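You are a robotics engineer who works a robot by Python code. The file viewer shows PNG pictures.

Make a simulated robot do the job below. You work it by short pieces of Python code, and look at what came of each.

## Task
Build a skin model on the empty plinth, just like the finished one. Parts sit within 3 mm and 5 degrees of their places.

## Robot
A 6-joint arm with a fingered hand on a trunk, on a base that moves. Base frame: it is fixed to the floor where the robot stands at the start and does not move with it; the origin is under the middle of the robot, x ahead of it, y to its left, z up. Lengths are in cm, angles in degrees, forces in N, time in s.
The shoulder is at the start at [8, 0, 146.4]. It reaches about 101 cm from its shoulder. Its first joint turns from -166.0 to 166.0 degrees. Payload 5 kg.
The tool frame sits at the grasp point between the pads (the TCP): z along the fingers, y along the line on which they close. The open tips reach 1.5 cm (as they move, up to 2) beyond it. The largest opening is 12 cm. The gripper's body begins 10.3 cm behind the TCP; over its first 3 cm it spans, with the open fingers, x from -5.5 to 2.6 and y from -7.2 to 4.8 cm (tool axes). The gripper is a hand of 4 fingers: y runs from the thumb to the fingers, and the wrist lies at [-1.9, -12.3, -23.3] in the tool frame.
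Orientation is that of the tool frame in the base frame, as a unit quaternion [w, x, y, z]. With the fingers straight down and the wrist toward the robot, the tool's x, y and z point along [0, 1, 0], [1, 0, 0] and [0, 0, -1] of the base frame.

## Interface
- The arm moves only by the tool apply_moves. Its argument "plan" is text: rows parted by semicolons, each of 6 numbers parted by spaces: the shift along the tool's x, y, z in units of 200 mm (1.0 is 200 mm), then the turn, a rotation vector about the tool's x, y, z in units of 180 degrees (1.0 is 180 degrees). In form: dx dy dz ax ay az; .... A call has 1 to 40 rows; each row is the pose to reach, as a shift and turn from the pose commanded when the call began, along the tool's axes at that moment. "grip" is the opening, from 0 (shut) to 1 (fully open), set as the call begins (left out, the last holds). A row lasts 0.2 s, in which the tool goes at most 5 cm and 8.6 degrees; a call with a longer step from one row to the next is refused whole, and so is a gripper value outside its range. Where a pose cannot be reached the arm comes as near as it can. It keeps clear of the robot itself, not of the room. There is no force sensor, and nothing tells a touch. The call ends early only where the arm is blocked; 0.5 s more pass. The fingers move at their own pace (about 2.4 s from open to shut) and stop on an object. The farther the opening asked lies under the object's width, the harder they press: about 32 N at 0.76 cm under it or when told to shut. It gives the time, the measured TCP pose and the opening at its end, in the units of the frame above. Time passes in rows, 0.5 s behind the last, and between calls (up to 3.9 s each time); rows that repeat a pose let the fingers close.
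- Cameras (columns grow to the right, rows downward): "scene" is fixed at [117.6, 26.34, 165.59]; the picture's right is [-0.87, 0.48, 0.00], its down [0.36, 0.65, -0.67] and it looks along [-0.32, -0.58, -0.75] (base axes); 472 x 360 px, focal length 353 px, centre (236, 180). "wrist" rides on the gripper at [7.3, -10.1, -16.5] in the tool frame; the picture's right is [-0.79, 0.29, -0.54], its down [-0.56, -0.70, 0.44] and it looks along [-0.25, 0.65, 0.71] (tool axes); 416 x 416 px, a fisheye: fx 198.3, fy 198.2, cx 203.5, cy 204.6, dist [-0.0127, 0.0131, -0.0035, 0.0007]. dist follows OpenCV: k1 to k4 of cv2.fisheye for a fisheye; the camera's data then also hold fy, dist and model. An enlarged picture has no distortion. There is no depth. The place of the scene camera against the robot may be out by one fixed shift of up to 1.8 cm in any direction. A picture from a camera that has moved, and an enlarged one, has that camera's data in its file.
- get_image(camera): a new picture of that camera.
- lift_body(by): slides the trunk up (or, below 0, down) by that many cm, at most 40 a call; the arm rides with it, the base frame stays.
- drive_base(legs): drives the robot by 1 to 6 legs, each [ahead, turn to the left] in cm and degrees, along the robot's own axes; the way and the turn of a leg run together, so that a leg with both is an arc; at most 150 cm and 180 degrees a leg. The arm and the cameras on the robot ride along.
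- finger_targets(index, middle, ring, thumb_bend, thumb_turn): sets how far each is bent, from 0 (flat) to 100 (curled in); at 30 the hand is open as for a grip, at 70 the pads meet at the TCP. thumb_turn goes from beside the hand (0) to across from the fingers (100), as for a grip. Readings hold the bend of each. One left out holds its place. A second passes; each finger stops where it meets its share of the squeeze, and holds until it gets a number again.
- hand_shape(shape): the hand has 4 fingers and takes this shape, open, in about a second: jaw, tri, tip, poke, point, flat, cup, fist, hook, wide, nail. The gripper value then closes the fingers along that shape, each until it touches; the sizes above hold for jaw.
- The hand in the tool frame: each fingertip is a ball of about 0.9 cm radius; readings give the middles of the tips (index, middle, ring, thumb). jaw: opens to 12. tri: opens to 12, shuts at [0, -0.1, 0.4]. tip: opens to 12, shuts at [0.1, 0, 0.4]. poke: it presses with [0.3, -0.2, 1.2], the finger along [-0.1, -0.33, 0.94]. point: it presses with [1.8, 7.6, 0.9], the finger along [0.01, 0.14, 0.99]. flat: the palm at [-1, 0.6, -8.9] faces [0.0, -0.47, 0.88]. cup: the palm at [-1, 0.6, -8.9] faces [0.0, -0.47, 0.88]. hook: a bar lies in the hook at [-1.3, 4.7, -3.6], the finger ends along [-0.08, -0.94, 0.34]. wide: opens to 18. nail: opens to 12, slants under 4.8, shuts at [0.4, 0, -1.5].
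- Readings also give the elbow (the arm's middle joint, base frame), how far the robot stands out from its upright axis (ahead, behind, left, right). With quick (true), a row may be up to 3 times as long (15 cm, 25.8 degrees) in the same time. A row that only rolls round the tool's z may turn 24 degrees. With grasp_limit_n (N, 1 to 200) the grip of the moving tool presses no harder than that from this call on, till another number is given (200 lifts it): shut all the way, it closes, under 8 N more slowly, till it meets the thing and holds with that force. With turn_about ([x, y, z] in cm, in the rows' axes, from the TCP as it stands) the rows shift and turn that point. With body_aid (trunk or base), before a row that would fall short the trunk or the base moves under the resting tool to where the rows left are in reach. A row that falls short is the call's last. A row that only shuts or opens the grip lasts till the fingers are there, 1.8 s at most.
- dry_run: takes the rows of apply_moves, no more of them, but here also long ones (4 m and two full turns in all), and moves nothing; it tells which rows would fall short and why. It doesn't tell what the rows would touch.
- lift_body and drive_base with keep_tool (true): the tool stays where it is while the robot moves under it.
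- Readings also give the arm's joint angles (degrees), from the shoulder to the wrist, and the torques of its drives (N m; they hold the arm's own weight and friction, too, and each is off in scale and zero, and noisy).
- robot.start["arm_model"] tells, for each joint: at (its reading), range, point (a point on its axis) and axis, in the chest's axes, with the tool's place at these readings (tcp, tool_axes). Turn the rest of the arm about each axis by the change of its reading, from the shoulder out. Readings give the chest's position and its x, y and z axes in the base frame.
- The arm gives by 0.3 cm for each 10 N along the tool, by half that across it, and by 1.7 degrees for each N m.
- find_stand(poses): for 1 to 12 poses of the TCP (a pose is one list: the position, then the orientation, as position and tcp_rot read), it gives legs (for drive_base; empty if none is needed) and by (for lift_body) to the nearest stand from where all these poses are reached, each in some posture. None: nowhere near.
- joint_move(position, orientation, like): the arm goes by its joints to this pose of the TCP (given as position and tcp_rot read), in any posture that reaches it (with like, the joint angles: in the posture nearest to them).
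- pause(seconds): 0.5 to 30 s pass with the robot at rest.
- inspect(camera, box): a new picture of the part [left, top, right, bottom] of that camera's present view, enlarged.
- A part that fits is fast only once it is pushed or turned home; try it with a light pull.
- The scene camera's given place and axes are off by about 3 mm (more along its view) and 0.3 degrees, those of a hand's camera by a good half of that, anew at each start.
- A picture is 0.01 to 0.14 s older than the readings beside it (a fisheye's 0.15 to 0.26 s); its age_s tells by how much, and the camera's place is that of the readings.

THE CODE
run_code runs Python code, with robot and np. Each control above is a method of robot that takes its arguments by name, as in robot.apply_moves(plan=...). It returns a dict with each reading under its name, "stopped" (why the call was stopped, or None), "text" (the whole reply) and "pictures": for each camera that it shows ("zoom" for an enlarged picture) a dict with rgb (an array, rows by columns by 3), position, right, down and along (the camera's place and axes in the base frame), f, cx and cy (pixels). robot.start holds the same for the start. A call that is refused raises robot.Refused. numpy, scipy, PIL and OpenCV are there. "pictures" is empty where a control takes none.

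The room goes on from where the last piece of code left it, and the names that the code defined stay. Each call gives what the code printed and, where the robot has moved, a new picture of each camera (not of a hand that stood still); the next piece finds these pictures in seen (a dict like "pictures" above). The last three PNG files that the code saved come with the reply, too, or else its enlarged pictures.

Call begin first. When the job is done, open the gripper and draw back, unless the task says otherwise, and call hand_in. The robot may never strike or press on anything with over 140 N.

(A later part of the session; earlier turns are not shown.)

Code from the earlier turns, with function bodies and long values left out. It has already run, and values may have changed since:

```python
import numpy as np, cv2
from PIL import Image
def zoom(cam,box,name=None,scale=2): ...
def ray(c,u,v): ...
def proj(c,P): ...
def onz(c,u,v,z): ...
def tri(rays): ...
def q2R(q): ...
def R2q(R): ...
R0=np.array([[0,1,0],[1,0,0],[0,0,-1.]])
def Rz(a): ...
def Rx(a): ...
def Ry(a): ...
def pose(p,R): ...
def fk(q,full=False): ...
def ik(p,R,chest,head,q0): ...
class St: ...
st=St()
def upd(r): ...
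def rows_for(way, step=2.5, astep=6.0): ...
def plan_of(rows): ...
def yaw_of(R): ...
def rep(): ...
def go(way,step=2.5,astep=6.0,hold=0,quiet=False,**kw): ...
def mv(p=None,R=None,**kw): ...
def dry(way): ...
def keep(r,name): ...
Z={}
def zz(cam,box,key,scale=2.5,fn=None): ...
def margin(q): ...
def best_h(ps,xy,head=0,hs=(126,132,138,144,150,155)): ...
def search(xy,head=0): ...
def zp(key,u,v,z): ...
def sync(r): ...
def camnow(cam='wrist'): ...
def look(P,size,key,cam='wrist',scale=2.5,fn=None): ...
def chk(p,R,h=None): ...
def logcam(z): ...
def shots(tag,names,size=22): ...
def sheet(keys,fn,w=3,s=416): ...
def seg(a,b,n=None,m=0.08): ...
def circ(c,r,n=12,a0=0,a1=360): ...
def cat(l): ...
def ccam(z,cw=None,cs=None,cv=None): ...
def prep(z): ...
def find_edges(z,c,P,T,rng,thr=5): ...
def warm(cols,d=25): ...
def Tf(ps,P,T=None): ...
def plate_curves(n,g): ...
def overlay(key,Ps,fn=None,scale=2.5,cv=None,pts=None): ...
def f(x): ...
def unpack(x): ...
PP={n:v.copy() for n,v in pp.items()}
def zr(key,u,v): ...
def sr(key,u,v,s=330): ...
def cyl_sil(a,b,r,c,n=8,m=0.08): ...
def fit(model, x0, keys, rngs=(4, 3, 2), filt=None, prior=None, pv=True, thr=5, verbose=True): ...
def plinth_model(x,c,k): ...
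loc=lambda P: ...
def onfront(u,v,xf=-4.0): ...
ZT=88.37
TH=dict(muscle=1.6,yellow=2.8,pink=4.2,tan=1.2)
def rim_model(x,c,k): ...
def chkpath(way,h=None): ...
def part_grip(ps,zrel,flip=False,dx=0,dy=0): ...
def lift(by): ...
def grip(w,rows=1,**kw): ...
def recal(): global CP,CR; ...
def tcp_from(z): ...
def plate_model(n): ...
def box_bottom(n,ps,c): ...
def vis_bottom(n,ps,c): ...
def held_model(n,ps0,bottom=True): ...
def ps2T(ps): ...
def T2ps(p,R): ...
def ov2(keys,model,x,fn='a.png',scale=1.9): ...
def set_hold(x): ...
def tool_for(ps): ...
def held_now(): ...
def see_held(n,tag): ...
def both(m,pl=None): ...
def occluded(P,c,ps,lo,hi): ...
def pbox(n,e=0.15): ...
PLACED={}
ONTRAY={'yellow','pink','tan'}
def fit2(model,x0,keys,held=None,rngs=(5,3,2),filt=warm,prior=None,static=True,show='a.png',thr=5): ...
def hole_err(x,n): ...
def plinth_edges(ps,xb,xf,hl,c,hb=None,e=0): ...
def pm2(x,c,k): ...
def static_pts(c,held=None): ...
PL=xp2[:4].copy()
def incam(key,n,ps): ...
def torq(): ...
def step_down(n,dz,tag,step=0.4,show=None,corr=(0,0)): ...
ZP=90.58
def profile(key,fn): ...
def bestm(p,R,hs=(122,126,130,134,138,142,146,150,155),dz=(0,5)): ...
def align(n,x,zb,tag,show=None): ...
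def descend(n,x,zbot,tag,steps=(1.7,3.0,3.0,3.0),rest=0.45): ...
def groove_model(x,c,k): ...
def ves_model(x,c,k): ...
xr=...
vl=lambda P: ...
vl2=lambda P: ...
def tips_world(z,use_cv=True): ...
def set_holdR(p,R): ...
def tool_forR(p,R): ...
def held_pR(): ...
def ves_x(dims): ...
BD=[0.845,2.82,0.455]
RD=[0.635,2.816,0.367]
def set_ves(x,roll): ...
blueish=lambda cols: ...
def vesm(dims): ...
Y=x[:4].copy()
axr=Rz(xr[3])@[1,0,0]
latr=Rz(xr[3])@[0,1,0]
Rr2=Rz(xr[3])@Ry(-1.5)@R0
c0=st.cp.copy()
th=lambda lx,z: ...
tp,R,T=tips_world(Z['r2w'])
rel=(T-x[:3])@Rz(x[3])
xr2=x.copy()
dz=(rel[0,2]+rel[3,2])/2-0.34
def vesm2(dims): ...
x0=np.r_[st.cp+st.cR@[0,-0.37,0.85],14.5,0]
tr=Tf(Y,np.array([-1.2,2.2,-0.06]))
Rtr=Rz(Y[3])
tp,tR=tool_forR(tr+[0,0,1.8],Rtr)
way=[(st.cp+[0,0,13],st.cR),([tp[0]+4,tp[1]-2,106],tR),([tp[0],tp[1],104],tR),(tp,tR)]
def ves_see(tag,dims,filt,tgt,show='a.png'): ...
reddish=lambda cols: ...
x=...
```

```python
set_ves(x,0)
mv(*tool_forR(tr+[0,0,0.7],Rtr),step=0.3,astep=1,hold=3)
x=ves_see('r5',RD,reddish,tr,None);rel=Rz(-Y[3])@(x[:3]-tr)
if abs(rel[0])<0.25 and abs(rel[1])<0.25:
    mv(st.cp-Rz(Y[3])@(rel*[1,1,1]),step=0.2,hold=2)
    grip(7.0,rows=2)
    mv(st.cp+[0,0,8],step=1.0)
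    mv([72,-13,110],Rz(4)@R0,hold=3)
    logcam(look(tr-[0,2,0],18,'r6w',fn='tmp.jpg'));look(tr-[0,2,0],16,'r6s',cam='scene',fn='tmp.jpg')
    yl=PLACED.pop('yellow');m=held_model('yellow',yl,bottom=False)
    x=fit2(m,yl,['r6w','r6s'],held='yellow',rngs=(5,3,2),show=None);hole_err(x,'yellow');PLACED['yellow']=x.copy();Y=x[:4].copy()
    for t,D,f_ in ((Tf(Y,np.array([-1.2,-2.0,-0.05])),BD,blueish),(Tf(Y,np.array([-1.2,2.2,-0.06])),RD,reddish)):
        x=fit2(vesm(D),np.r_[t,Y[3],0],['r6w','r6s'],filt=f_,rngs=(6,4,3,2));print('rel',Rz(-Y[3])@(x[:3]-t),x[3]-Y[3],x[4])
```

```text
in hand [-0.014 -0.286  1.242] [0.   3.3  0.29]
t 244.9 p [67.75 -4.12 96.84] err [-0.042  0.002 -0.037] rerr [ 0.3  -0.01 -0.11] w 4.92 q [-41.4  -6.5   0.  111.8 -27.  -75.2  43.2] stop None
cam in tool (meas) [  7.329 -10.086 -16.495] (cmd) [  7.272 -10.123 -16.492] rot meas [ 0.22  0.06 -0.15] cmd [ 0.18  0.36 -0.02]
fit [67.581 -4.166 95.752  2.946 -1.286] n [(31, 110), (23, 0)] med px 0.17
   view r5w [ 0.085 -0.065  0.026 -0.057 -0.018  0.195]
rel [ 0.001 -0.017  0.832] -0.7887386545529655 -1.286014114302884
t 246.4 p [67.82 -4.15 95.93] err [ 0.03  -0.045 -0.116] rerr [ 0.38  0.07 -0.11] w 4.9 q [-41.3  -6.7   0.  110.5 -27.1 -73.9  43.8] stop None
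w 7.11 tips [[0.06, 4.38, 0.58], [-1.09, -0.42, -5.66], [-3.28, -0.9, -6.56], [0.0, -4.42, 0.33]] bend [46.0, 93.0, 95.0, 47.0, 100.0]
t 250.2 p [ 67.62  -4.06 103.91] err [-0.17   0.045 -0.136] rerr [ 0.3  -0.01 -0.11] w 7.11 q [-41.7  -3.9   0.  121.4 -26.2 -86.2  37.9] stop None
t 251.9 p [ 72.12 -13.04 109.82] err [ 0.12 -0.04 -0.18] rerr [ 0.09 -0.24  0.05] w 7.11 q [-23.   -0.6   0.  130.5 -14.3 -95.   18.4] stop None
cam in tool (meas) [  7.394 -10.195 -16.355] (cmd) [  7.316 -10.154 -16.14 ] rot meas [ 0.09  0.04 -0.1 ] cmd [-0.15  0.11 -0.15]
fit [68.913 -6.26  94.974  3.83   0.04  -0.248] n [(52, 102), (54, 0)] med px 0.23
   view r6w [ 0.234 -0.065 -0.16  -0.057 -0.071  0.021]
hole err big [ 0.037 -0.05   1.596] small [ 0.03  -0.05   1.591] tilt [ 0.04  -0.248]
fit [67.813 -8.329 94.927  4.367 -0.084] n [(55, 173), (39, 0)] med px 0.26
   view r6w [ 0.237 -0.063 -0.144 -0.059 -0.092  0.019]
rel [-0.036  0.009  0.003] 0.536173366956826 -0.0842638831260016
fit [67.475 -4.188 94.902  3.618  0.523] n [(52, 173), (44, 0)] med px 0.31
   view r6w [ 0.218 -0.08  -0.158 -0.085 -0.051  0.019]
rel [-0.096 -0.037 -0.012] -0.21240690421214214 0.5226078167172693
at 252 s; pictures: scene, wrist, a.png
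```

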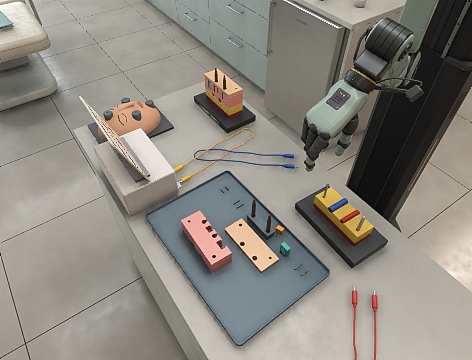

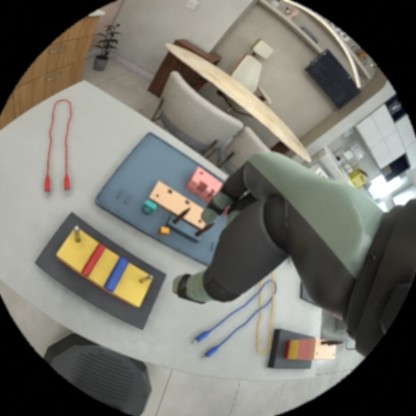

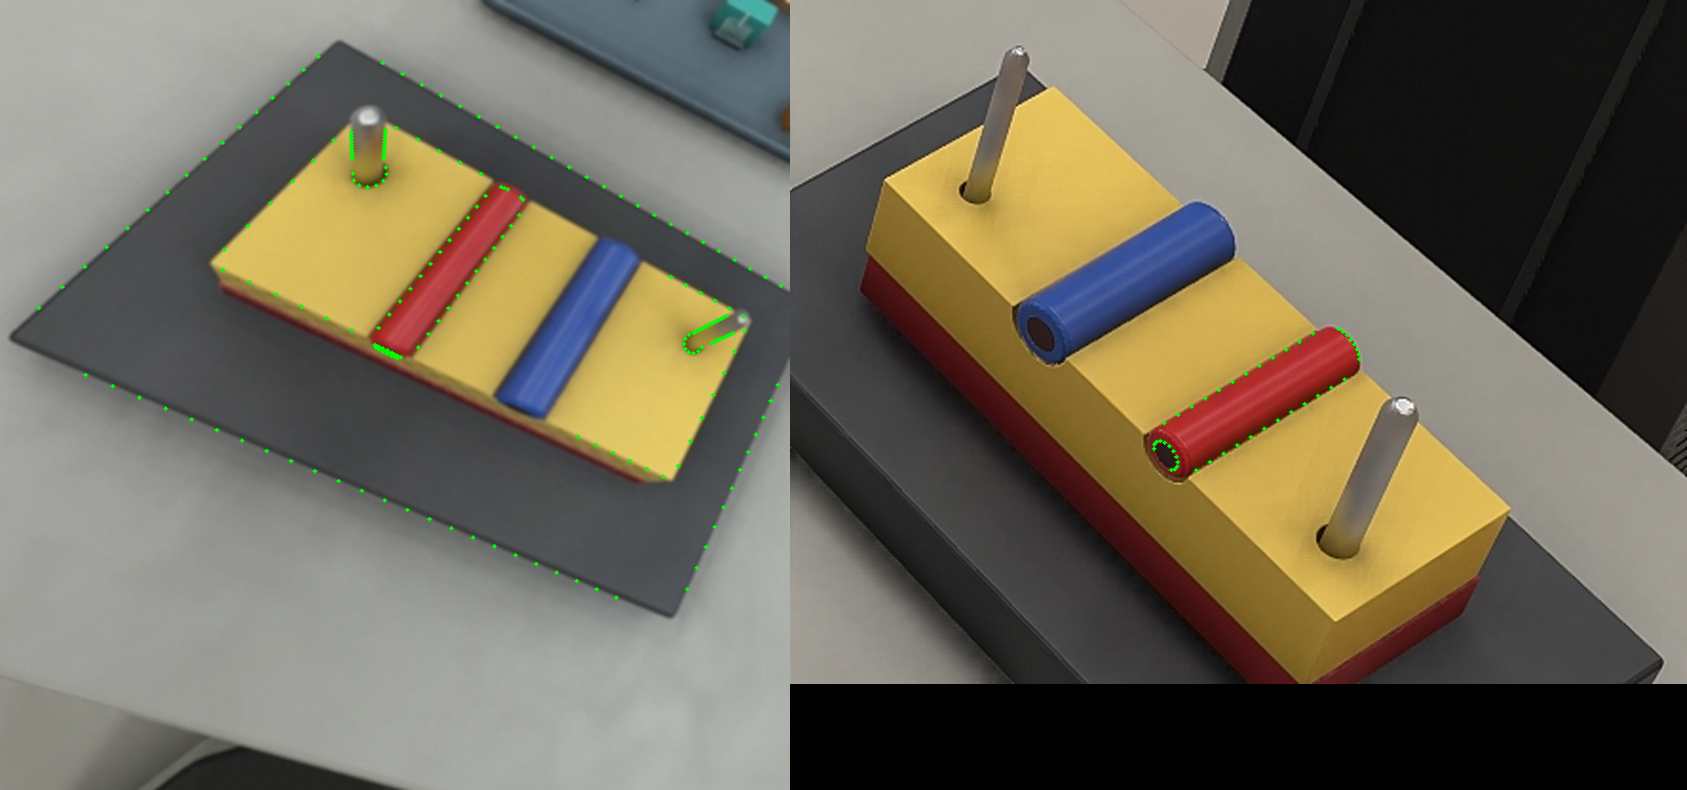

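```python
pl=lambda P:Rz(-PP['pink'][3])@(P-PP['pink'][:3])
for k,uv in dict(orA=(555,291),orB=(604,357),orC=(611,260),orD=(659,325),orWinA=(632,263),orWinB=(666,310),teA=(693,478),teB=(764,575),teC=(752,447),teD=(820,541),teWinA=(772,449),teWinB=(829,523),h1=(538,216),h2=(672,396),h1l=(507,218),s1a=(571,184),s1b=(591,208),s2a=(704,361),s2b=(724,386)).items(): print(k,pl(zp('S_pink2',*uv,92.583))[:2])
robot.hand_shape(shape='tri')
pg,Rg=part_grip(PP['pink'],0,dy=0.2)
way=[([85,-15,108],Rg),([pg[0],pg[1],108],Rg)]
print(bestm(pg-[0,0,1],Rg))
if chkpath(way):
    go(way,grip=6.8/12,hold=1);lift(-9)
    mv([pg[0],pg[1],95.5],Rg,step=1,hold=3);print(st.r['fingertips'],chk(pg-[0,0,1.2],Rg))
    logcam(look([100,-16,92],20,'p1w',fn='tmp.jpg'));look([101,-17,92],20,'p1s',cam='scene',fn='tmp.jpg')
    ONTRAY.discard('pink');ps=np.r_[PP['pink'],0,0];m=held_model('pink',ps,bottom=False);x=fit2(m,ps,['p1w','p1s'],held='pink')
    tp,R,T=tips_world(Z['p1w']);print('tcp',tp,tp-st.cp,(T-x[:3])@Rz(x[3]))
```

```text
orA [-2.41  -2.099]
orB [-2.418 -0.271]
orC [-3.687 -2.113]
orD [-3.676 -0.305]
orWinA [-3.991 -1.825]
orWinB [-3.969 -0.524]
teA [-2.418  2.967]
teB [-2.413  5.464]
teC [-3.701  3.011]
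teD [-3.663  5.436]
teWinA [-3.991  3.259]
teWinB [-4.011  5.207]
h1 [-3.033 -3.805]
h2 [-3.04   1.205]
h1l [-2.503 -4.104]
s1a [-3.965 -4.103]
s1b [-3.997 -3.388]
s2a [-3.963  0.876]
s2b [-3.982  1.567]
(142, 36.5)
path margin 21.0 err 0.0 end q [ -5.  32.   0.  79.  -3. -74.   5.]
t 256.1 p [100.89 -17.82 107.95] err [ 0.075 -0.187 -0.05 ] rerr [ 0.25 -0.07 -0.38] w 6.76 q [ -4.9  32.2   0.   78.9  -3.2 -74.1   5.3] stop None
t 257.8 p [100.79 -17.74  99.07] err [-0.025 -0.107  0.07 ] rerr [ 0.33 -0.15 -0.38] w 6.76 q [ -5.   32.1   0.   78.9  -3.2 -74.    5.4] stop None
t 259.2 p [100.62 -17.82  95.38] err [-0.195 -0.187 -0.12 ] rerr [ 0.33 -0.15 -0.38] w 6.76 q [ -4.9  30.6   0.   75.4  -3.3 -69.    5.7] stop None
[[1.03, 4.34, 0.47], [-1.1, 4.32, 0.4], [-3.28, -0.89, -6.48], [-0.06, -4.38, 0.42]] (array([ -5.,  30.,   0.,  69.,  -4., -63.,   6.]), np.float64(0.0), np.float64(33.6))
cam in tool (meas) [  7.348 -10.158 -16.561] (cmd) [  7.154 -10.371 -16.45 ] rot meas [ 0.04 -0.14 -0.13] cmd [-0.13  0.18  0.25]
fit [102.047 -17.72   92.579   5.098   0.182  -0.461] n [(33, 39), (31, 0)] med px 0.08
   view p1w [ 0.022 -0.087  0.065  0.01   0.016  0.055]
tcp [100.727 -17.76   95.54 ] [-0.088 -0.127  0.04 ] [[ 3.029  1.08   2.507]
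 [ 2.994 -1.05   2.569]
 [-2.25  -3.22   9.427]
 [-5.698  0.049  2.529]]
at 259 s; pictures: scene, wrist, a.png
```

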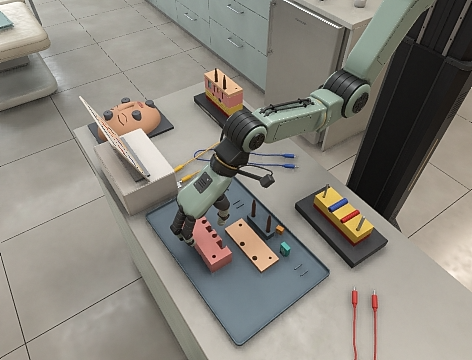

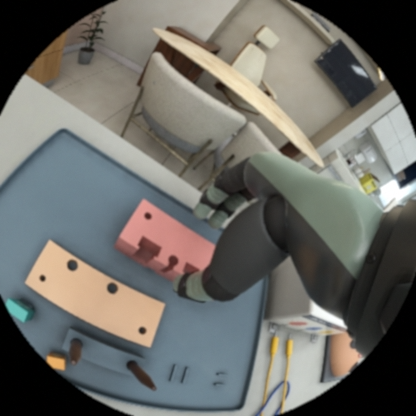

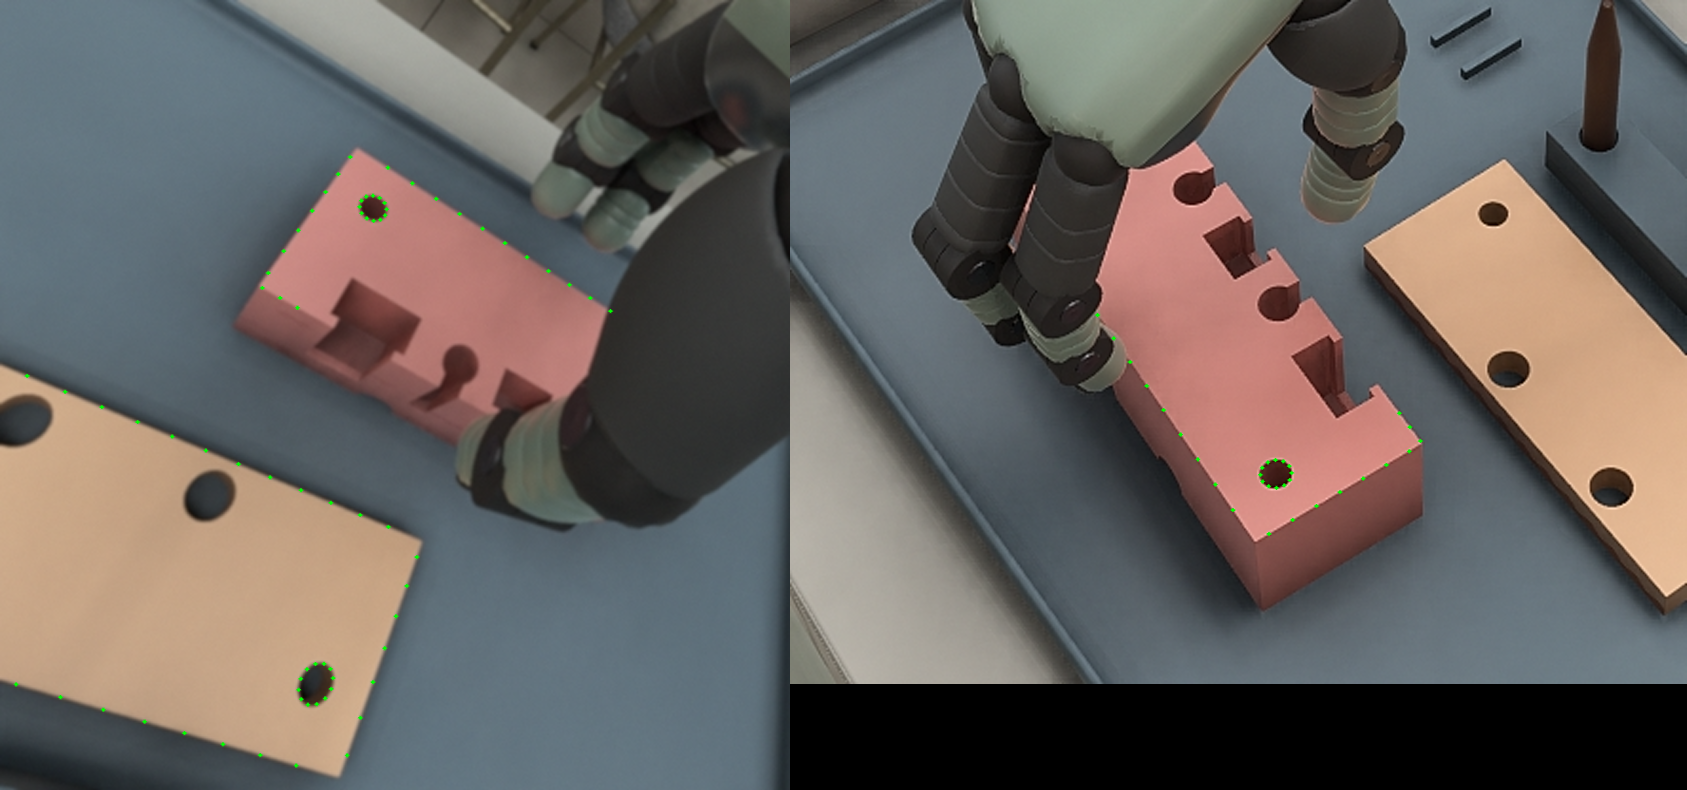

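```python
c0=st.cp+Rz(5)@[0.13,0.14,0]
go([(c0,st.cR),(c0-[0,0,4.0],st.cR)],step=0.6,hold=2)
r=grip(0,rows=3,grasp_limit_n=22);rep()
mv(st.cp+[0,0,3],step=0.5,hold=3);print(st.r['fingertips'],st.r['width'])
logcam(look([100,-16,93],22,'p2w',fn='tmp.jpg'));look([101,-17,94],20,'p2s',cam='scene',fn='tmp.jpg')
ps=np.r_[PP['pink']+[0,0,3,0],0,0];m=held_model('pink',ps);x=fit2(m,ps,['p2w','p2s'],held='pink',rngs=(8,5,3,2),show='b.png');set_hold(x);incam('p2w','pink',x)
lift(155.1-st.chest[2])
tp,tR=tool_for(np.r_[PL[:2],107,PL[3]]);print(tp,st.cp)
way=[([94,-14,108],st.cR),([tp[0]+3,tp[1],108],tR),(tp,tR)]
if chkpath(way) and max(abs(x[4:]))<4:
    go(way,step=1.8,hold=1);mv(tp-[0,0,1.3],step=0.7,hold=3)
    ps=see_held('pink','p3');m=held_model('pink',ps);x=fit2(m,ps,['p3w','p3s'],held='pink',rngs=(8,5,3,2));hole_err(x,'pink');incam('p3w','pink',x)
```

```text
t 261.3 p [101.05 -17.6   91.54] err [ 0.118 -0.118  0.04 ] rerr [ 0.33 -0.15 -0.38] w 6.76 q [ -5.1  30.4   0.   69.   -3.6 -62.4   6.2] stop None
w 4.81 tips [[1.23, 3.36, 0.47], [-1.16, 3.3, 0.44], [-3.25, -0.74, -7.36], [-0.07, -3.58, 0.41]] bend [54.0, 54.0, 100.0, 55.0, 100.0]
t 263.2 p [101.04 -17.59  91.51] err [ 0.108 -0.108  0.01 ] rerr [ 0.25 -0.07 -0.38] w 4.81 q [ -5.   30.4   0.   69.   -3.6 -62.5   6.2] stop None
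t 265.2 p [101.   -17.6   94.43] err [ 0.068 -0.118 -0.07 ] rerr [ 0.25 -0.07 -0.38] w 4.8 q [ -5.1  30.9   0.   73.3  -3.5 -67.2   6. ] stop None
[[1.23, 3.36, 0.47], [-1.16, 3.3, 0.44], [-3.26, -0.66, -7.84], [-0.07, -3.58, 0.41]] 4.8
cam in tool (meas) [  7.501 -10.128 -16.445] (cmd) [  7.376 -10.047 -16.39 ] rot meas [-0.04 -0.04 -0.09] cmd [-0.13  0.2   0.29]
fit [102.027 -17.638  95.552   5.153  -0.009  -0.13 ] n [(39, 43), (39, 0)] med px 0.1
   view p2w [ 0.115  0.033  0.008 -0.031 -0.026  0.024]
in hand [-0.25   1.077 -1.052] [-0.02  -0.129  0.153]
p2w [-0.128  0.957 -1.088] [-0.296 -0.313  0.474]
t 266.9 p [101.12 -17.55 103.35] err [ 0.188 -0.068 -0.15 ] rerr [ 0.25 -0.07 -0.38] w 4.83 q [ -5.2  30.9   0.   73.4  -3.5 -67.3   6. ] stop None
[ 67.794  -6.029 105.95 ] [100.932 -17.482 103.5  ]
path margin 20.5 err 0.0 end q [-38.  -3.   0. 126. -22. -92.  32.]
t 271.6 p [ 67.66  -6.14 105.99] err [-0.134 -0.111  0.04 ] rerr [ 0.07 -0.21 -0.23] w 4.79 q [-37.4  -2.9   0.  125.5 -22.2 -92.1  32.1] stop None
t 272.7 p [ 67.86  -6.09 104.65] err [ 0.066 -0.061 -0.   ] rerr [ 0.07 -0.05 -0.23] w 4.79 q [-37.4  -3.5   0.  123.8 -22.1 -90.   32.9] stop None
cam in tool (meas) [  7.242 -10.293 -16.445] (cmd) [  7.199 -10.217 -16.444] rot meas [ 0.08  0.09 -0.05] cmd [0.03 0.16 0.18]
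fit [ 68.898  -6.254 105.734   3.732   0.768   0.582] n [(38, 89), (61, 0)] med px 0.11
   view p3w [ 0.09  -0.149  0.073 -0.017 -0.05  -0.058]
hole err big [-0.018  0.014 11.039] small [-0.046  0.015 10.87 ] tilt [0.768 0.582]
p3w [-0.123  0.995 -1.07 ] [0.694 0.107 0.178]
at 273 s; pictures: scene, wrist, b.png, a.png
```

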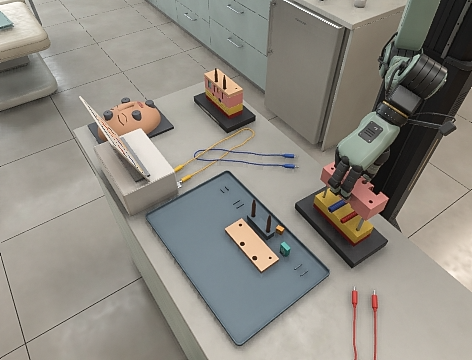

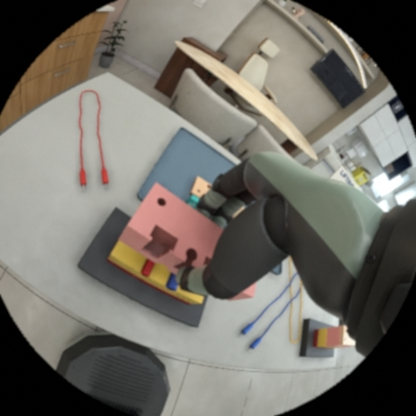

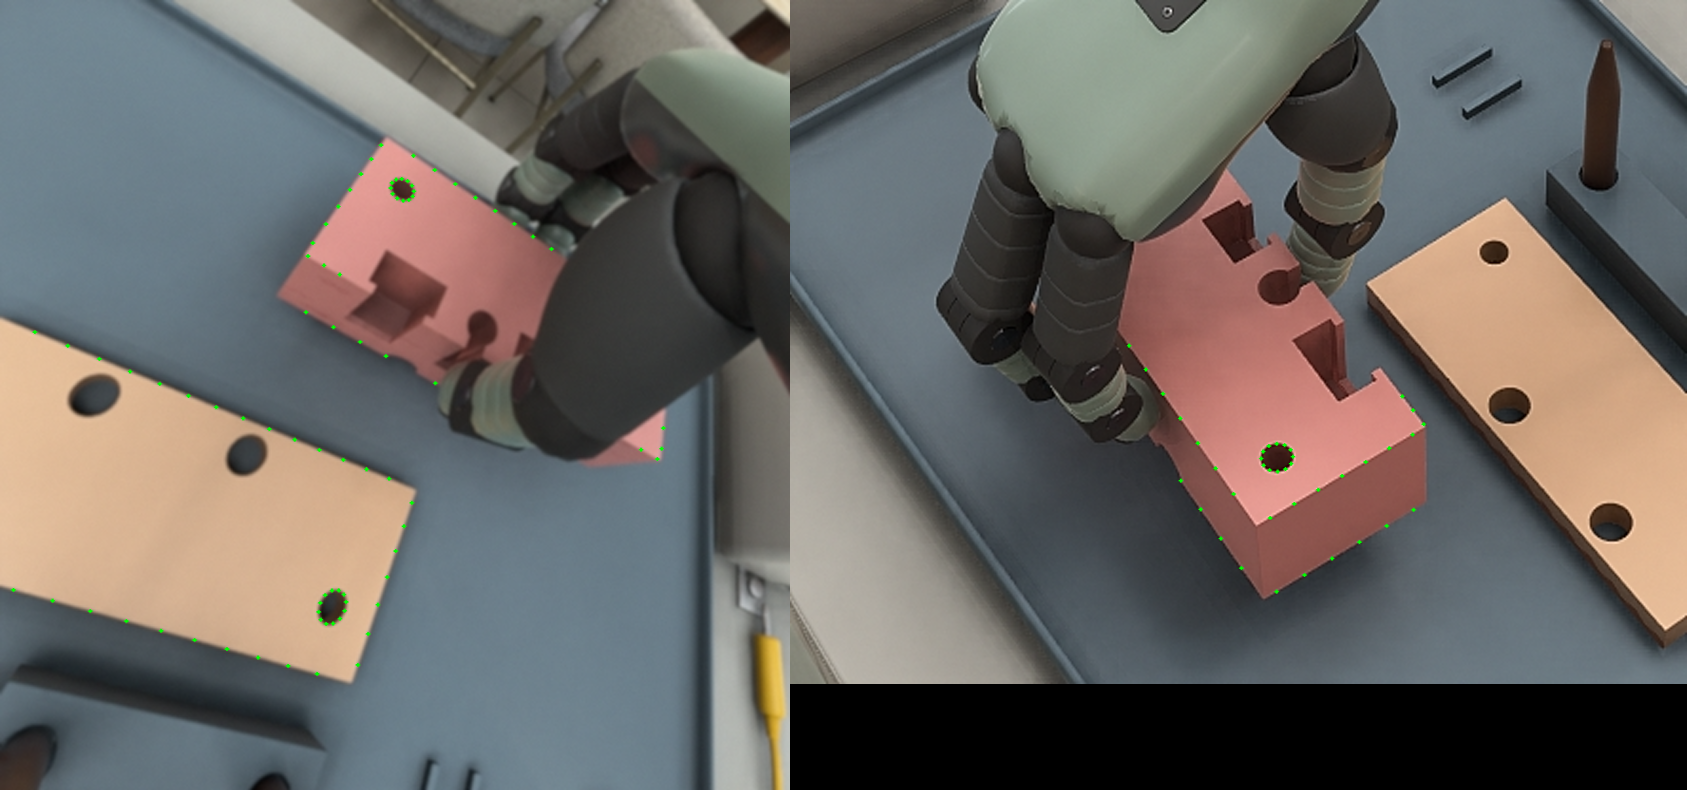

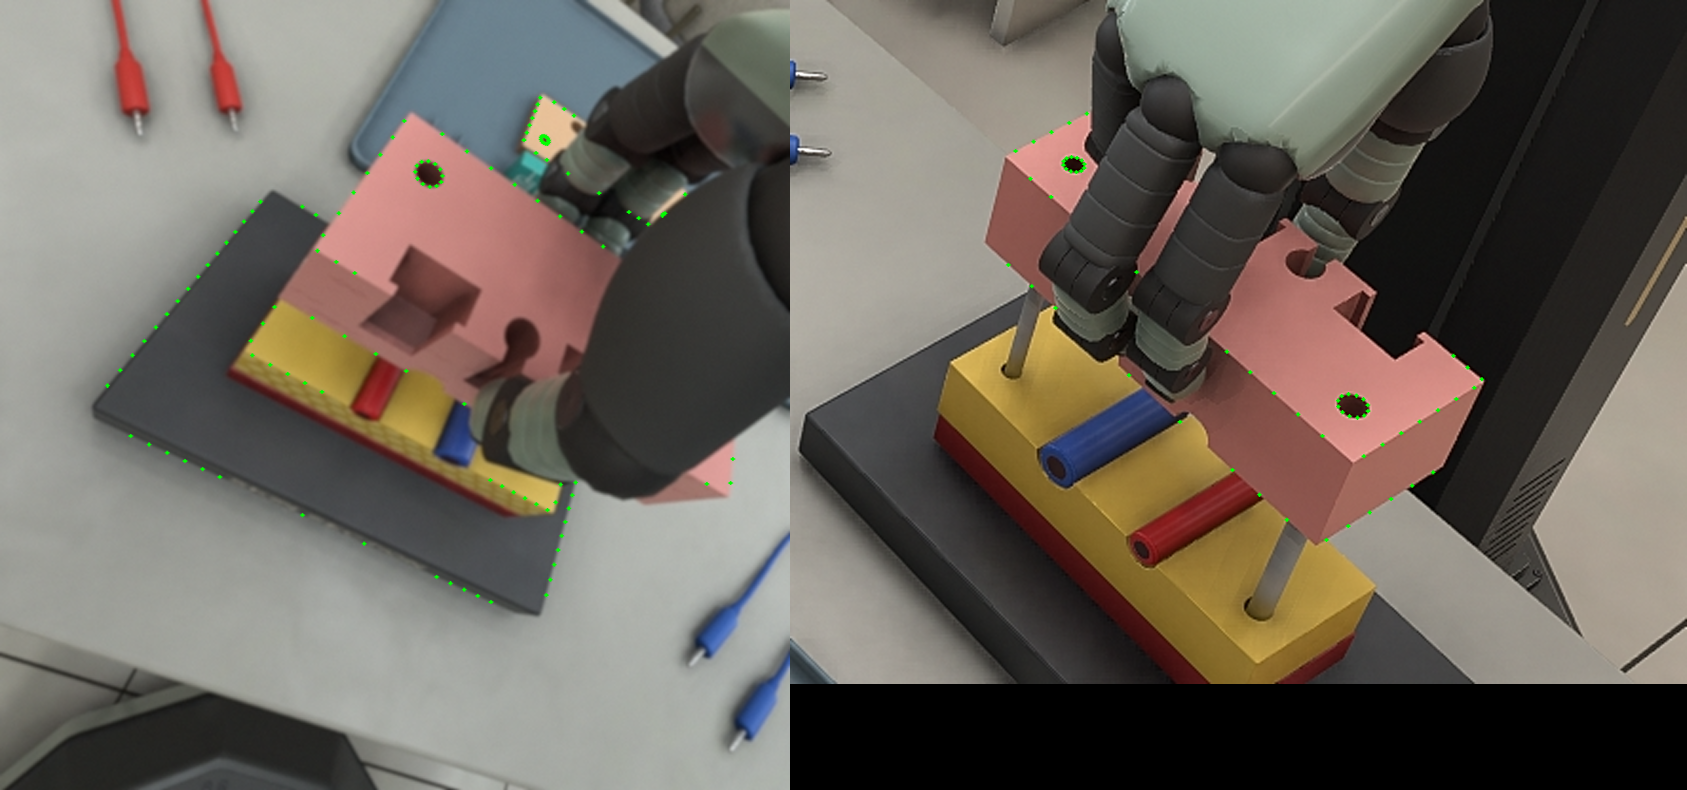

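```python
def hole_max(x,n):
    p,R=ps2T(x);return max(np.linalg.norm((p+R@[0,s,-TH[n]]-Tf(PL,np.array([0,s,0.])))[:2]) for s in (6,-6))
for i in range(3):
    x=align('pink',x,100.85-0.08*i,'p4%d'%i)
    if hole_max(x,'pink')<0.085 and max(abs(x[4:]))<0.7: break
if hole_max(x,'pink')<0.12: x=descend('pink',x,ZP+4.4,'pd',steps=(1.8,2.0,2.0))
```

```text
in hand [-0.295  1.084 -1.086] [0.784 0.401 0.024]
t 273.8 p [ 67.91  -6.05 103.81] err [ 0.115 -0.048 -0.142] rerr [ 0.53 -0.12 -0.19] w 4.79 q [-38.   -4.1   0.  122.8 -23.  -88.3  33.7] stop None
cam in tool (meas) [  7.419 -10.194 -16.494] (cmd) [  7.251 -10.103 -16.39 ] rot meas [ 0.05 -0.07 -0.03] cmd [-0.11  0.45  0.17]
fit [ 68.904  -6.191 104.955   3.771   0.343  -0.092] n [(38, 88), (61, 0)] med px 0.11
   view p40w [ 0.123 -0.003  0.029 -0.078 -0.026  0.002]
hole err big [ 0.035  0.042 10.21 ] small [ 0.016  0.042 10.14 ] tilt [ 0.343 -0.092]
p40w [-0.125  0.982 -1.076] [0.727 0.014 0.08 ]
in hand [-0.276  1.101 -0.991] [ 1.12   0.287 -0.073]
t 276.3 p [ 67.86  -5.99 102.1 ] err [ 0.065  0.012 -0.052] rerr [ 0.53 -0.12 -0.19] w 4.79 q [-37.9  -5.1   0.  120.6 -23.1 -85.4  34.9] stop None
[ 0.25  9.02 -2.29 12.81 -0.77  2.08  0.31]
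cam in tool (meas) [  7.182 -10.23  -16.354] (cmd) [  7.076 -10.185 -16.338] rot meas [-0.09 -0.12  0.04] cmd [-0.25  0.4   0.24]
fit [ 68.898  -6.239 103.169   3.853   0.318  -0.096] n [(40, 73), (63, 0)] med px 0.12
   view pd0w [ 0.074 -0.12  -0.028 -0.066 -0.143 -0.026]
hole err big [ 0.018 -0.007  8.422] small [ 0.015 -0.007  8.357] tilt [ 0.318 -0.096]
pd0w [-0.121  0.997 -1.067] [0.659 0.051 0.113]
in hand [-0.324  1.092 -1.005] [1.095 0.284 0.009]
t 277.9 p [ 67.98  -6.09 100.08] err [ 0.185 -0.088 -0.072] rerr [ 0.53 -0.12 -0.19] w 4.79 q [-38.   -5.8   0.  117.9 -23.3 -82.1  36.4] stop None
[-0.12  8.66 -2.89 12.95 -0.71  1.99  0.33]
cam in tool (meas) [  7.374 -10.268 -16.375] (cmd) [  7.162 -10.109 -16.338] rot meas [ 0.01 -0.03 -0.04] cmd [-0.14  0.49  0.16]
fit [ 68.915  -6.174 101.142   3.804   0.373  -0.148] n [(38, 77), (63, 0)] med px 0.14
   view pd1w [ 0.07  -0.059 -0.024 -0.024 -0.038  0.001]
hole err big [0.049 0.06  6.4  ] small [0.036 0.06  6.324] tilt [ 0.373 -0.148]
pd1w [-0.129  0.986 -1.072] [0.667 0.016 0.04 ]
in hand [-0.26   1.113 -0.979] [ 1.146  0.23  -0.041]
t 279.4 p [67.91 -5.94 98.63] err [ 0.115  0.062 -0.01 ] rerr [ 0.53  0.04 -0.19] w 4.79 q [-38.   -6.4   0.  115.8 -23.5 -79.8  37.5] stop None
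[-0.99  8.82 -2.5  13.58 -0.75  1.95  0.34]
cam in tool (meas) [  7.199 -10.366 -16.285] (cmd) [  7.139 -10.221 -16.341] rot meas [-0.17 -0.08  0.08] cmd [-0.16  0.45  0.28]
fit [68.89  -6.152 99.637  3.811  0.19  -0.092] n [(31, 62), (56, 0)] med px 0.14
   view pd2w [ 0.061 -0.168  0.03  -0.023 -0.113 -0.069]
hole err big [0.019 0.071 4.876] small [0.008 0.071 4.838] tilt [ 0.19  -0.092]
pd2w [-0.127  1.017 -1.039] [ 0.183 -0.233  0.003]
at 279 s; pictures: scene, wrist, a.png
```

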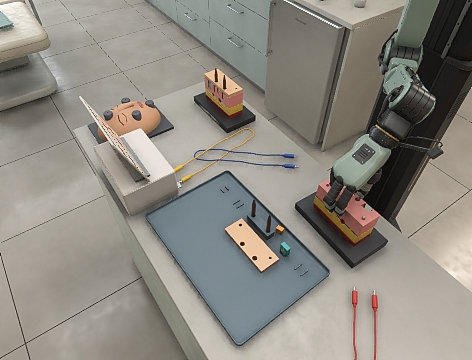

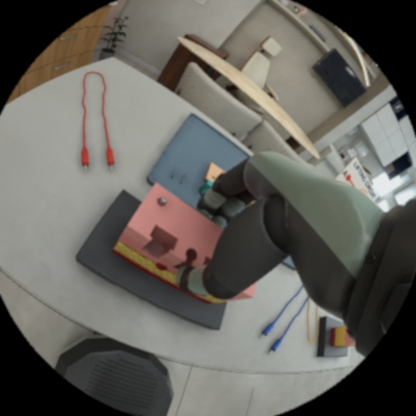

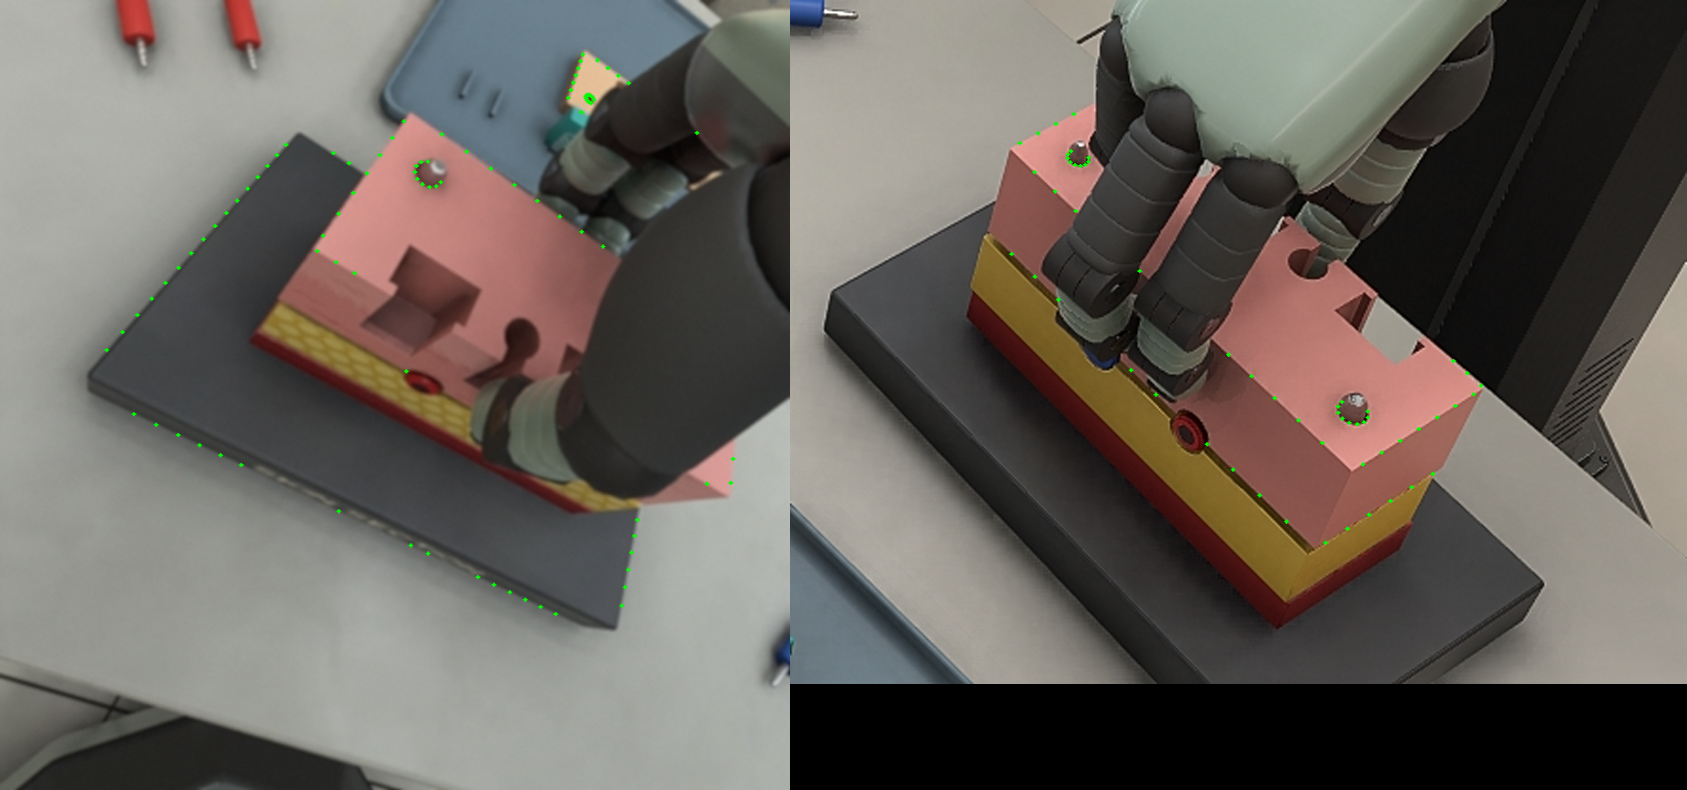

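```python
mv(st.cp+Rz(PL[3])@[0,-0.07,-0.47],step=0.2,hold=2)
grip(7.2,rows=2)
mv(st.cp+[0,0,7],step=1.2)
mv([70,-13,110],Rz(4)@R0,hold=3)
look(Tf(PL,np.array([-1.2,0,6.])),22,'p10w',fn='tmp.jpg');look(Tf(PL,np.array([-1.2,0,6.])),20,'p10s',cam='scene',fn='tmp.jpg')
ps=np.r_[PL[:2],ZP+8.6,PL[3],0,0];m=held_model('pink',ps,bottom=False)
x=fit2(m,ps,['p10w','p10s'],held='pink');hole_err(x,'pink');PLACED['pink']=x.copy()
robot.hand_shape(shape='tip')
mv([82,-17,104],Rz(4)@R0,hold=3)
look([83.5,-9.5,90],13,'g0w');look([83.5,-9.5,90],12,'g0s',cam='scene')
```

```text
t 280.5 p [67.81 -6.04 98.2 ] err [0.01  0.032 0.03 ] rerr [ 0.45 -0.21 -0.11] w 4.79 q [-37.8  -6.7   0.  115.3 -23.4 -78.9  37.6] stop None
w 7.11 tips [[1.13, 4.49, 0.48], [-1.12, 4.52, 0.53], [-3.39, -0.75, -6.57], [0.07, -4.78, 0.26]] bend [46.0, 46.0, 95.0, 47.0, 99.0]
t 284.0 p [ 68.07  -6.07 105.23] err [0.27  0.002 0.06 ] rerr [ 0.45 -0.21 -0.27] w 7.1 q [-37.8  -3.2   0.  124.3 -22.9 -90.4  32.7] stop None
t 285.4 p [ 70.06 -13.05 109.96] err [ 0.06 -0.05 -0.04] rerr [ 0.01 -0.16 -0.35] w 7.1 q [-24.7  -3.1   0.  133.4 -15.4 -95.8  19.8] stop None
fit [68.864 -6.275 99.151  3.619 -0.018  0.056] n [(54, 86), (51, 0)] med px 0.16
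   view p10w [ 0.105 -0.022 -0.08  -0.014 -0.072 -0.036]
hole err big [-0.007 -0.064  4.369] small [-0.059 -0.064  4.372] tilt [-0.018  0.056]
t 288.5 p [ 82.23 -17.17 103.97] err [ 0.23 -0.17 -0.03] rerr [ 0.09 -0.24  0.13] w 11.27 q [-10.9   5.9   0.  111.7  -7.2 -81.1  10.7] stop None
at 290 s; pictures: scene, wrist, a.png, g0w.png, g0s.png
```

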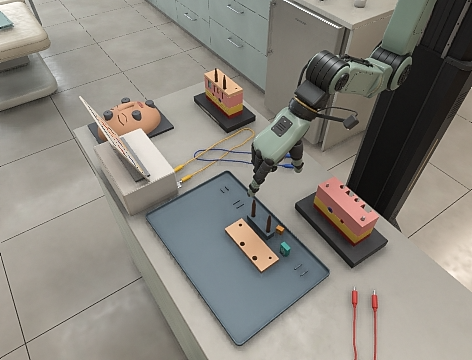

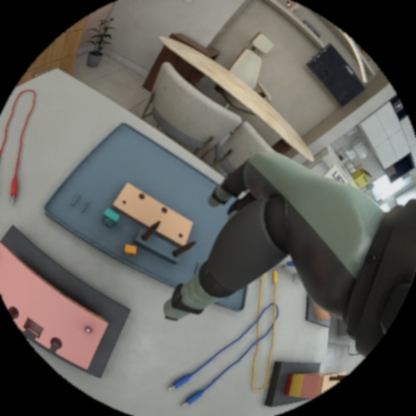

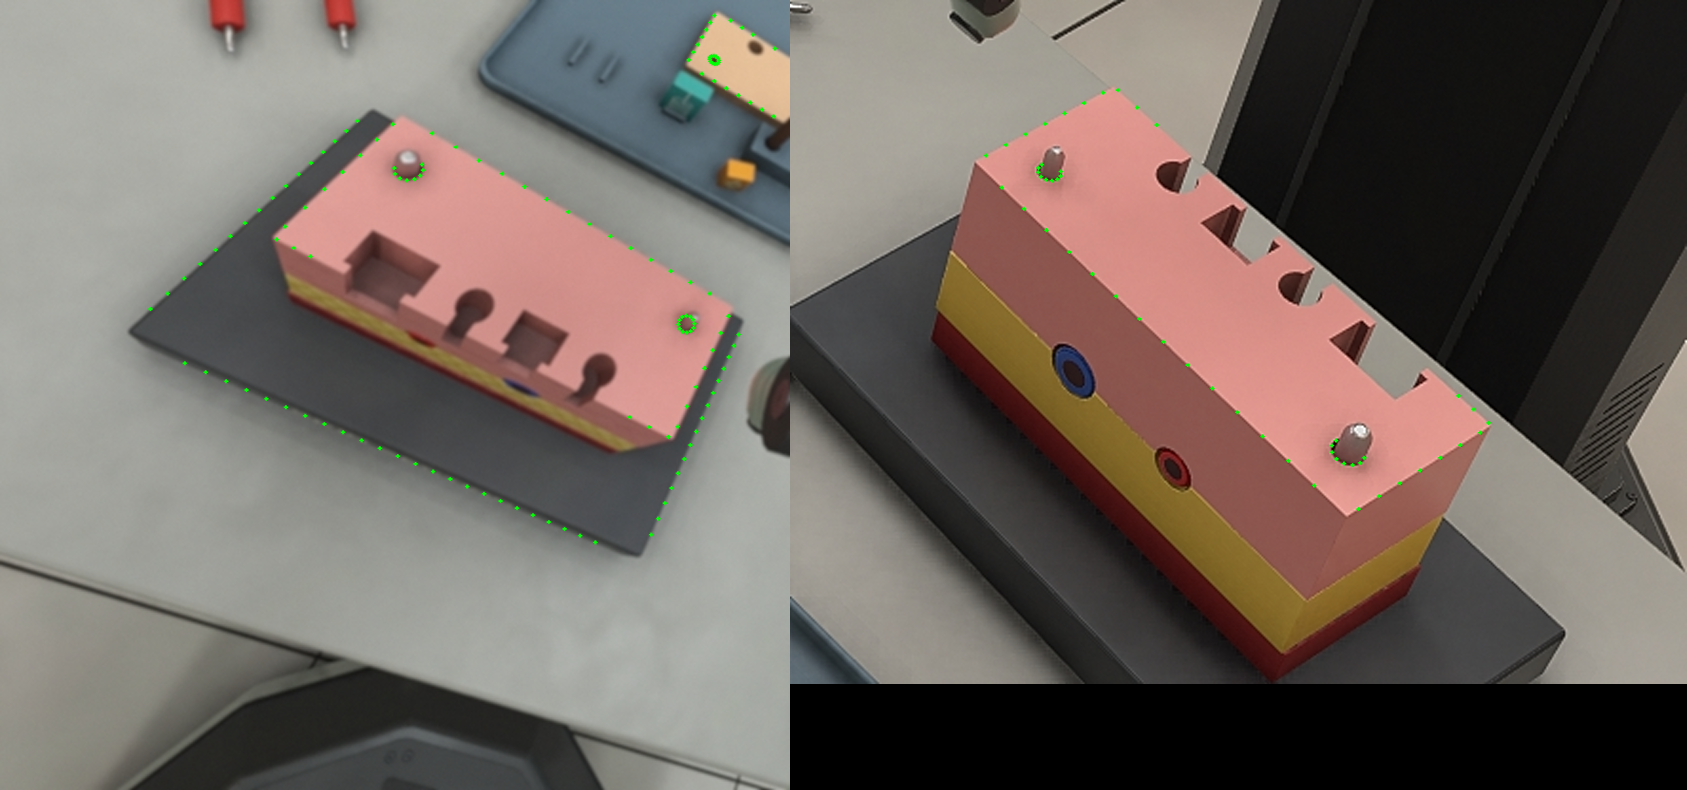

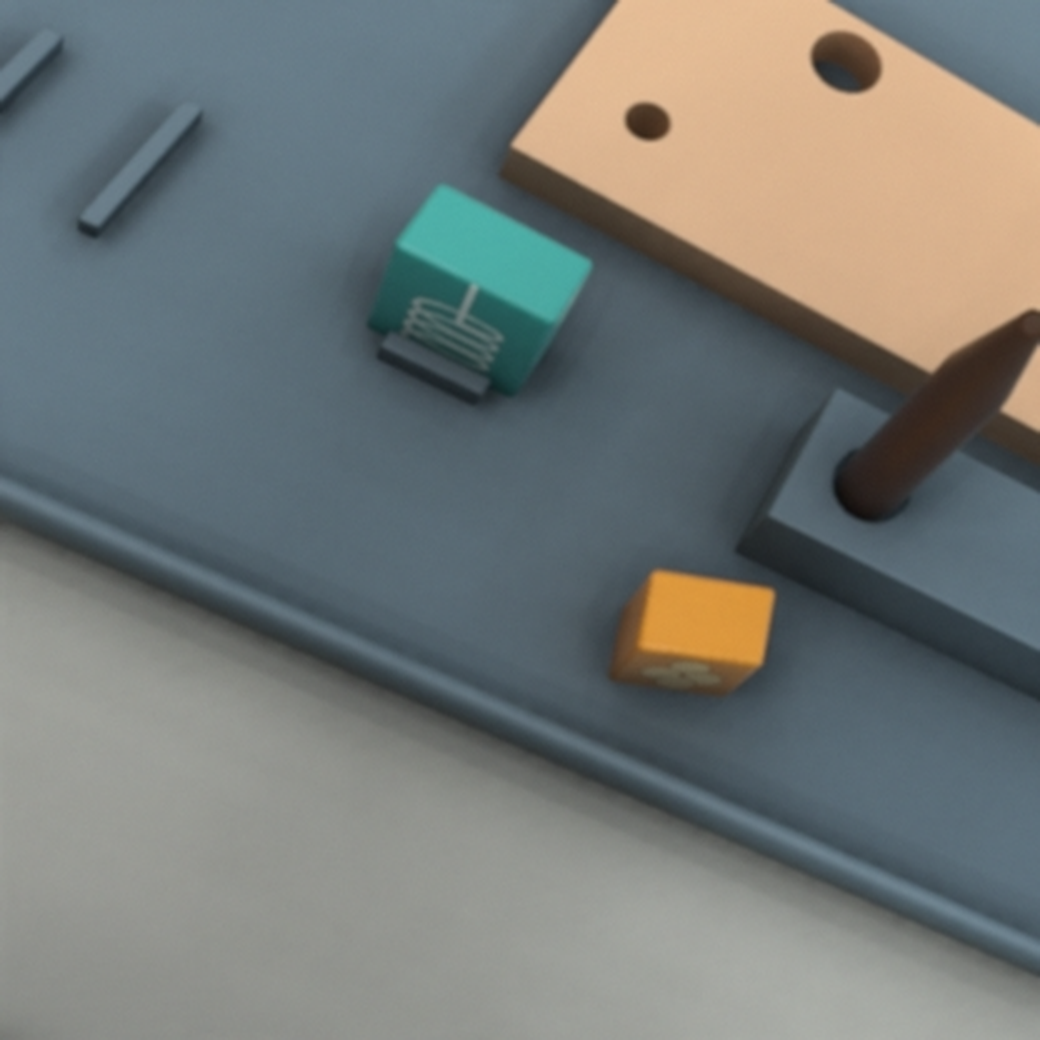

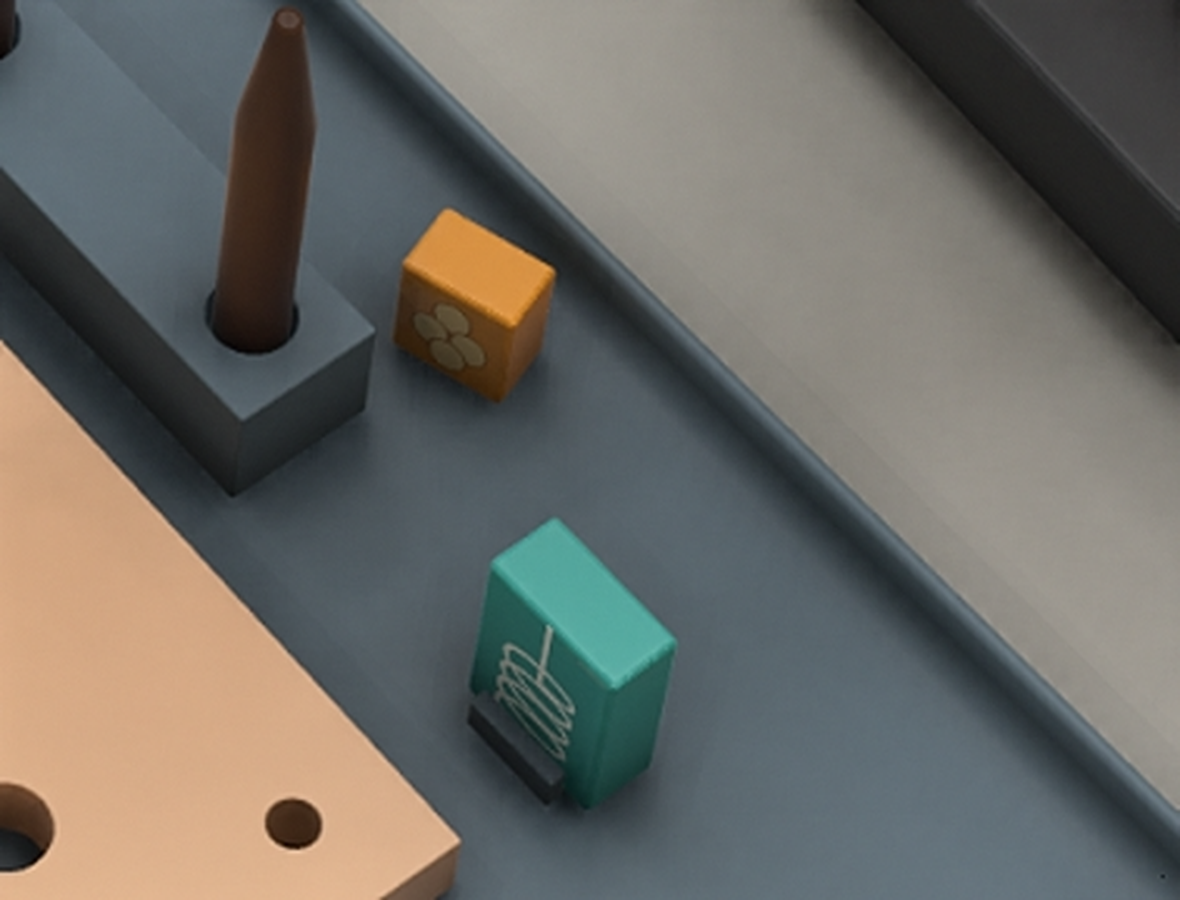

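```python
def box_edges(ps,d,c,cache=None,key=None,n=7,rnd=0.04):
    # ps: pose of the top centre; d: thickness(x), width(y), height(z); visible edges only
    p,R=ps2T(ps);o=R.T@(c['position']-p);a,b,h=d[0]/2,d[1]/2,d[2]
    vis={'+x':o[0]>a,'-x':o[0]<-a,'+y':o[1]>b,'-y':o[1]<-b,'+z':o[2]>0,'-z':o[2]<-h}
    if cache is not None: vis=cache.setdefault(key,vis)
    a-=rnd;b-=rnd;t=-rnd;u=-h+rnd;l=[]
    for sx,fx in ((1,'+x'),(-1,'-x')):
        for zz_,fz in ((t,'+z'),(u,'-z')):
            if vis[fx] or vis[fz]: l.append(seg([sx*a,-b,zz_],[sx*a,b,zz_],n,.15))
        for sy,fy in ((1,'+y'),(-1,'-y')):
            if vis[fx]!=vis[fy]: l.append(seg([sx*a,sy*b,t],[sx*a,sy*b,u],n,.15))
    for sy,fy in ((1,'+y'),(-1,'-y')):
        for zz_,fz in ((t,'+z'),(u,'-z')):
            if vis[fy] or vis[fz]: l.append(seg([-a,sy*b,zz_],[a,sy*b,zz_],n-2,.2))
    return Tf(ps,*cat(l))
def boxm_free():
    ch={};return lambda x,c,k: box_edges(x[:4],x[4:7],c,ch,k)
def boxm(d):
    ch={};return lambda x,c,k: box_edges(x[:6],d,c,ch,k)
tealish=lambda cols: np.maximum(cols[0][:,1]-1.6*cols[0][:,0],cols[1][:,1]-1.6*cols[1][:,0])>8
orangish=lambda cols: np.maximum(cols[0][:,0]-2.0*cols[0][:,2],cols[1][:,0]-2.0*cols[1][:,2])>10
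T4=[tri([zr('g0w',*a),zr('g0s',*b)])[0] for a,b in (((441,184),(611,689)),((593,263),(491,565)),((551,322),(556,518)),((397,243),(677,642)))]
O4=[tri([zr('g0w',*a),zr('g0s',*b)])[0] for a,b in (((653,570),(512,328)),((775,589),(402,263)),((762,667),(448,208)),((636,650),(556,269)))]
GL={}
for n,Q,f_ in (('teal',T4,tealish),('orange',O4,orangish)):
    Q=np.array(Q);c=Q.mean(0);ey=Q[0]-Q[1]+Q[3]-Q[2];ex=Q[0]-Q[3]+Q[1]-Q[2];print(n,Q)
    x0=np.r_[c,np.degrees(np.arctan2(ey[1],ey[0]))-90,np.linalg.norm(ex)/2,np.linalg.norm(ey)/2,c[2]-ZT];print(x0)
    GL[n]=fit2(boxm_free(),x0,['g0w','g0s'],filt=f_,rngs=(4,3,2),show=n+'.png')
print('hair tip',tri([zr('g0w',1032,321),zr('g0s',288,19)]))
print('rack',tri([zr('g0w',838,390),zr('g0s',241,421)]),tri([zr('g0w',768,513),zr('g0s',375,329)]))
```

```text
teal [[85.186 -5.172 91.534]
 [85.516 -7.475 91.519]
 [84.387 -7.622 91.562]
 [84.066 -5.331 91.561]]
[84.789 -6.4   91.544  8.068  1.136  2.319  3.174]
fit [84.785 -6.427 91.583  7.988  1.224  2.428  3.271] n [(42, 28), (42, 0)] med px 0.17
   view g0w [-0.016  0.018  0.075 -0.018  0.01   0.033]
orange [[ 82.685 -10.96   90.348]
 [ 83.435 -12.556  90.385]
 [ 82.368 -13.054  90.34 ]
 [ 81.612 -11.469  90.333]]
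[ 82.525 -12.01   90.352  25.335   1.184   1.76    1.982]
fit [ 82.533 -12.02   90.406  25.692   1.234   1.831   2.009] n [(29, 28), (48, 0)] med px 0.17
   view g0w [ 0.001  0.018  0.045 -0.014  0.012  0.015]
hair tip (array([ 85.691, -12.818,  97.188]), [0.037, 0.037])
rack (array([ 86.706, -11.51 ,  90.326]), [0.003, 0.003]) (array([ 84.349, -11.807,  90.407]), [0.027, 0.027])
at 290 s; pictures: teal.png, orange.png
```

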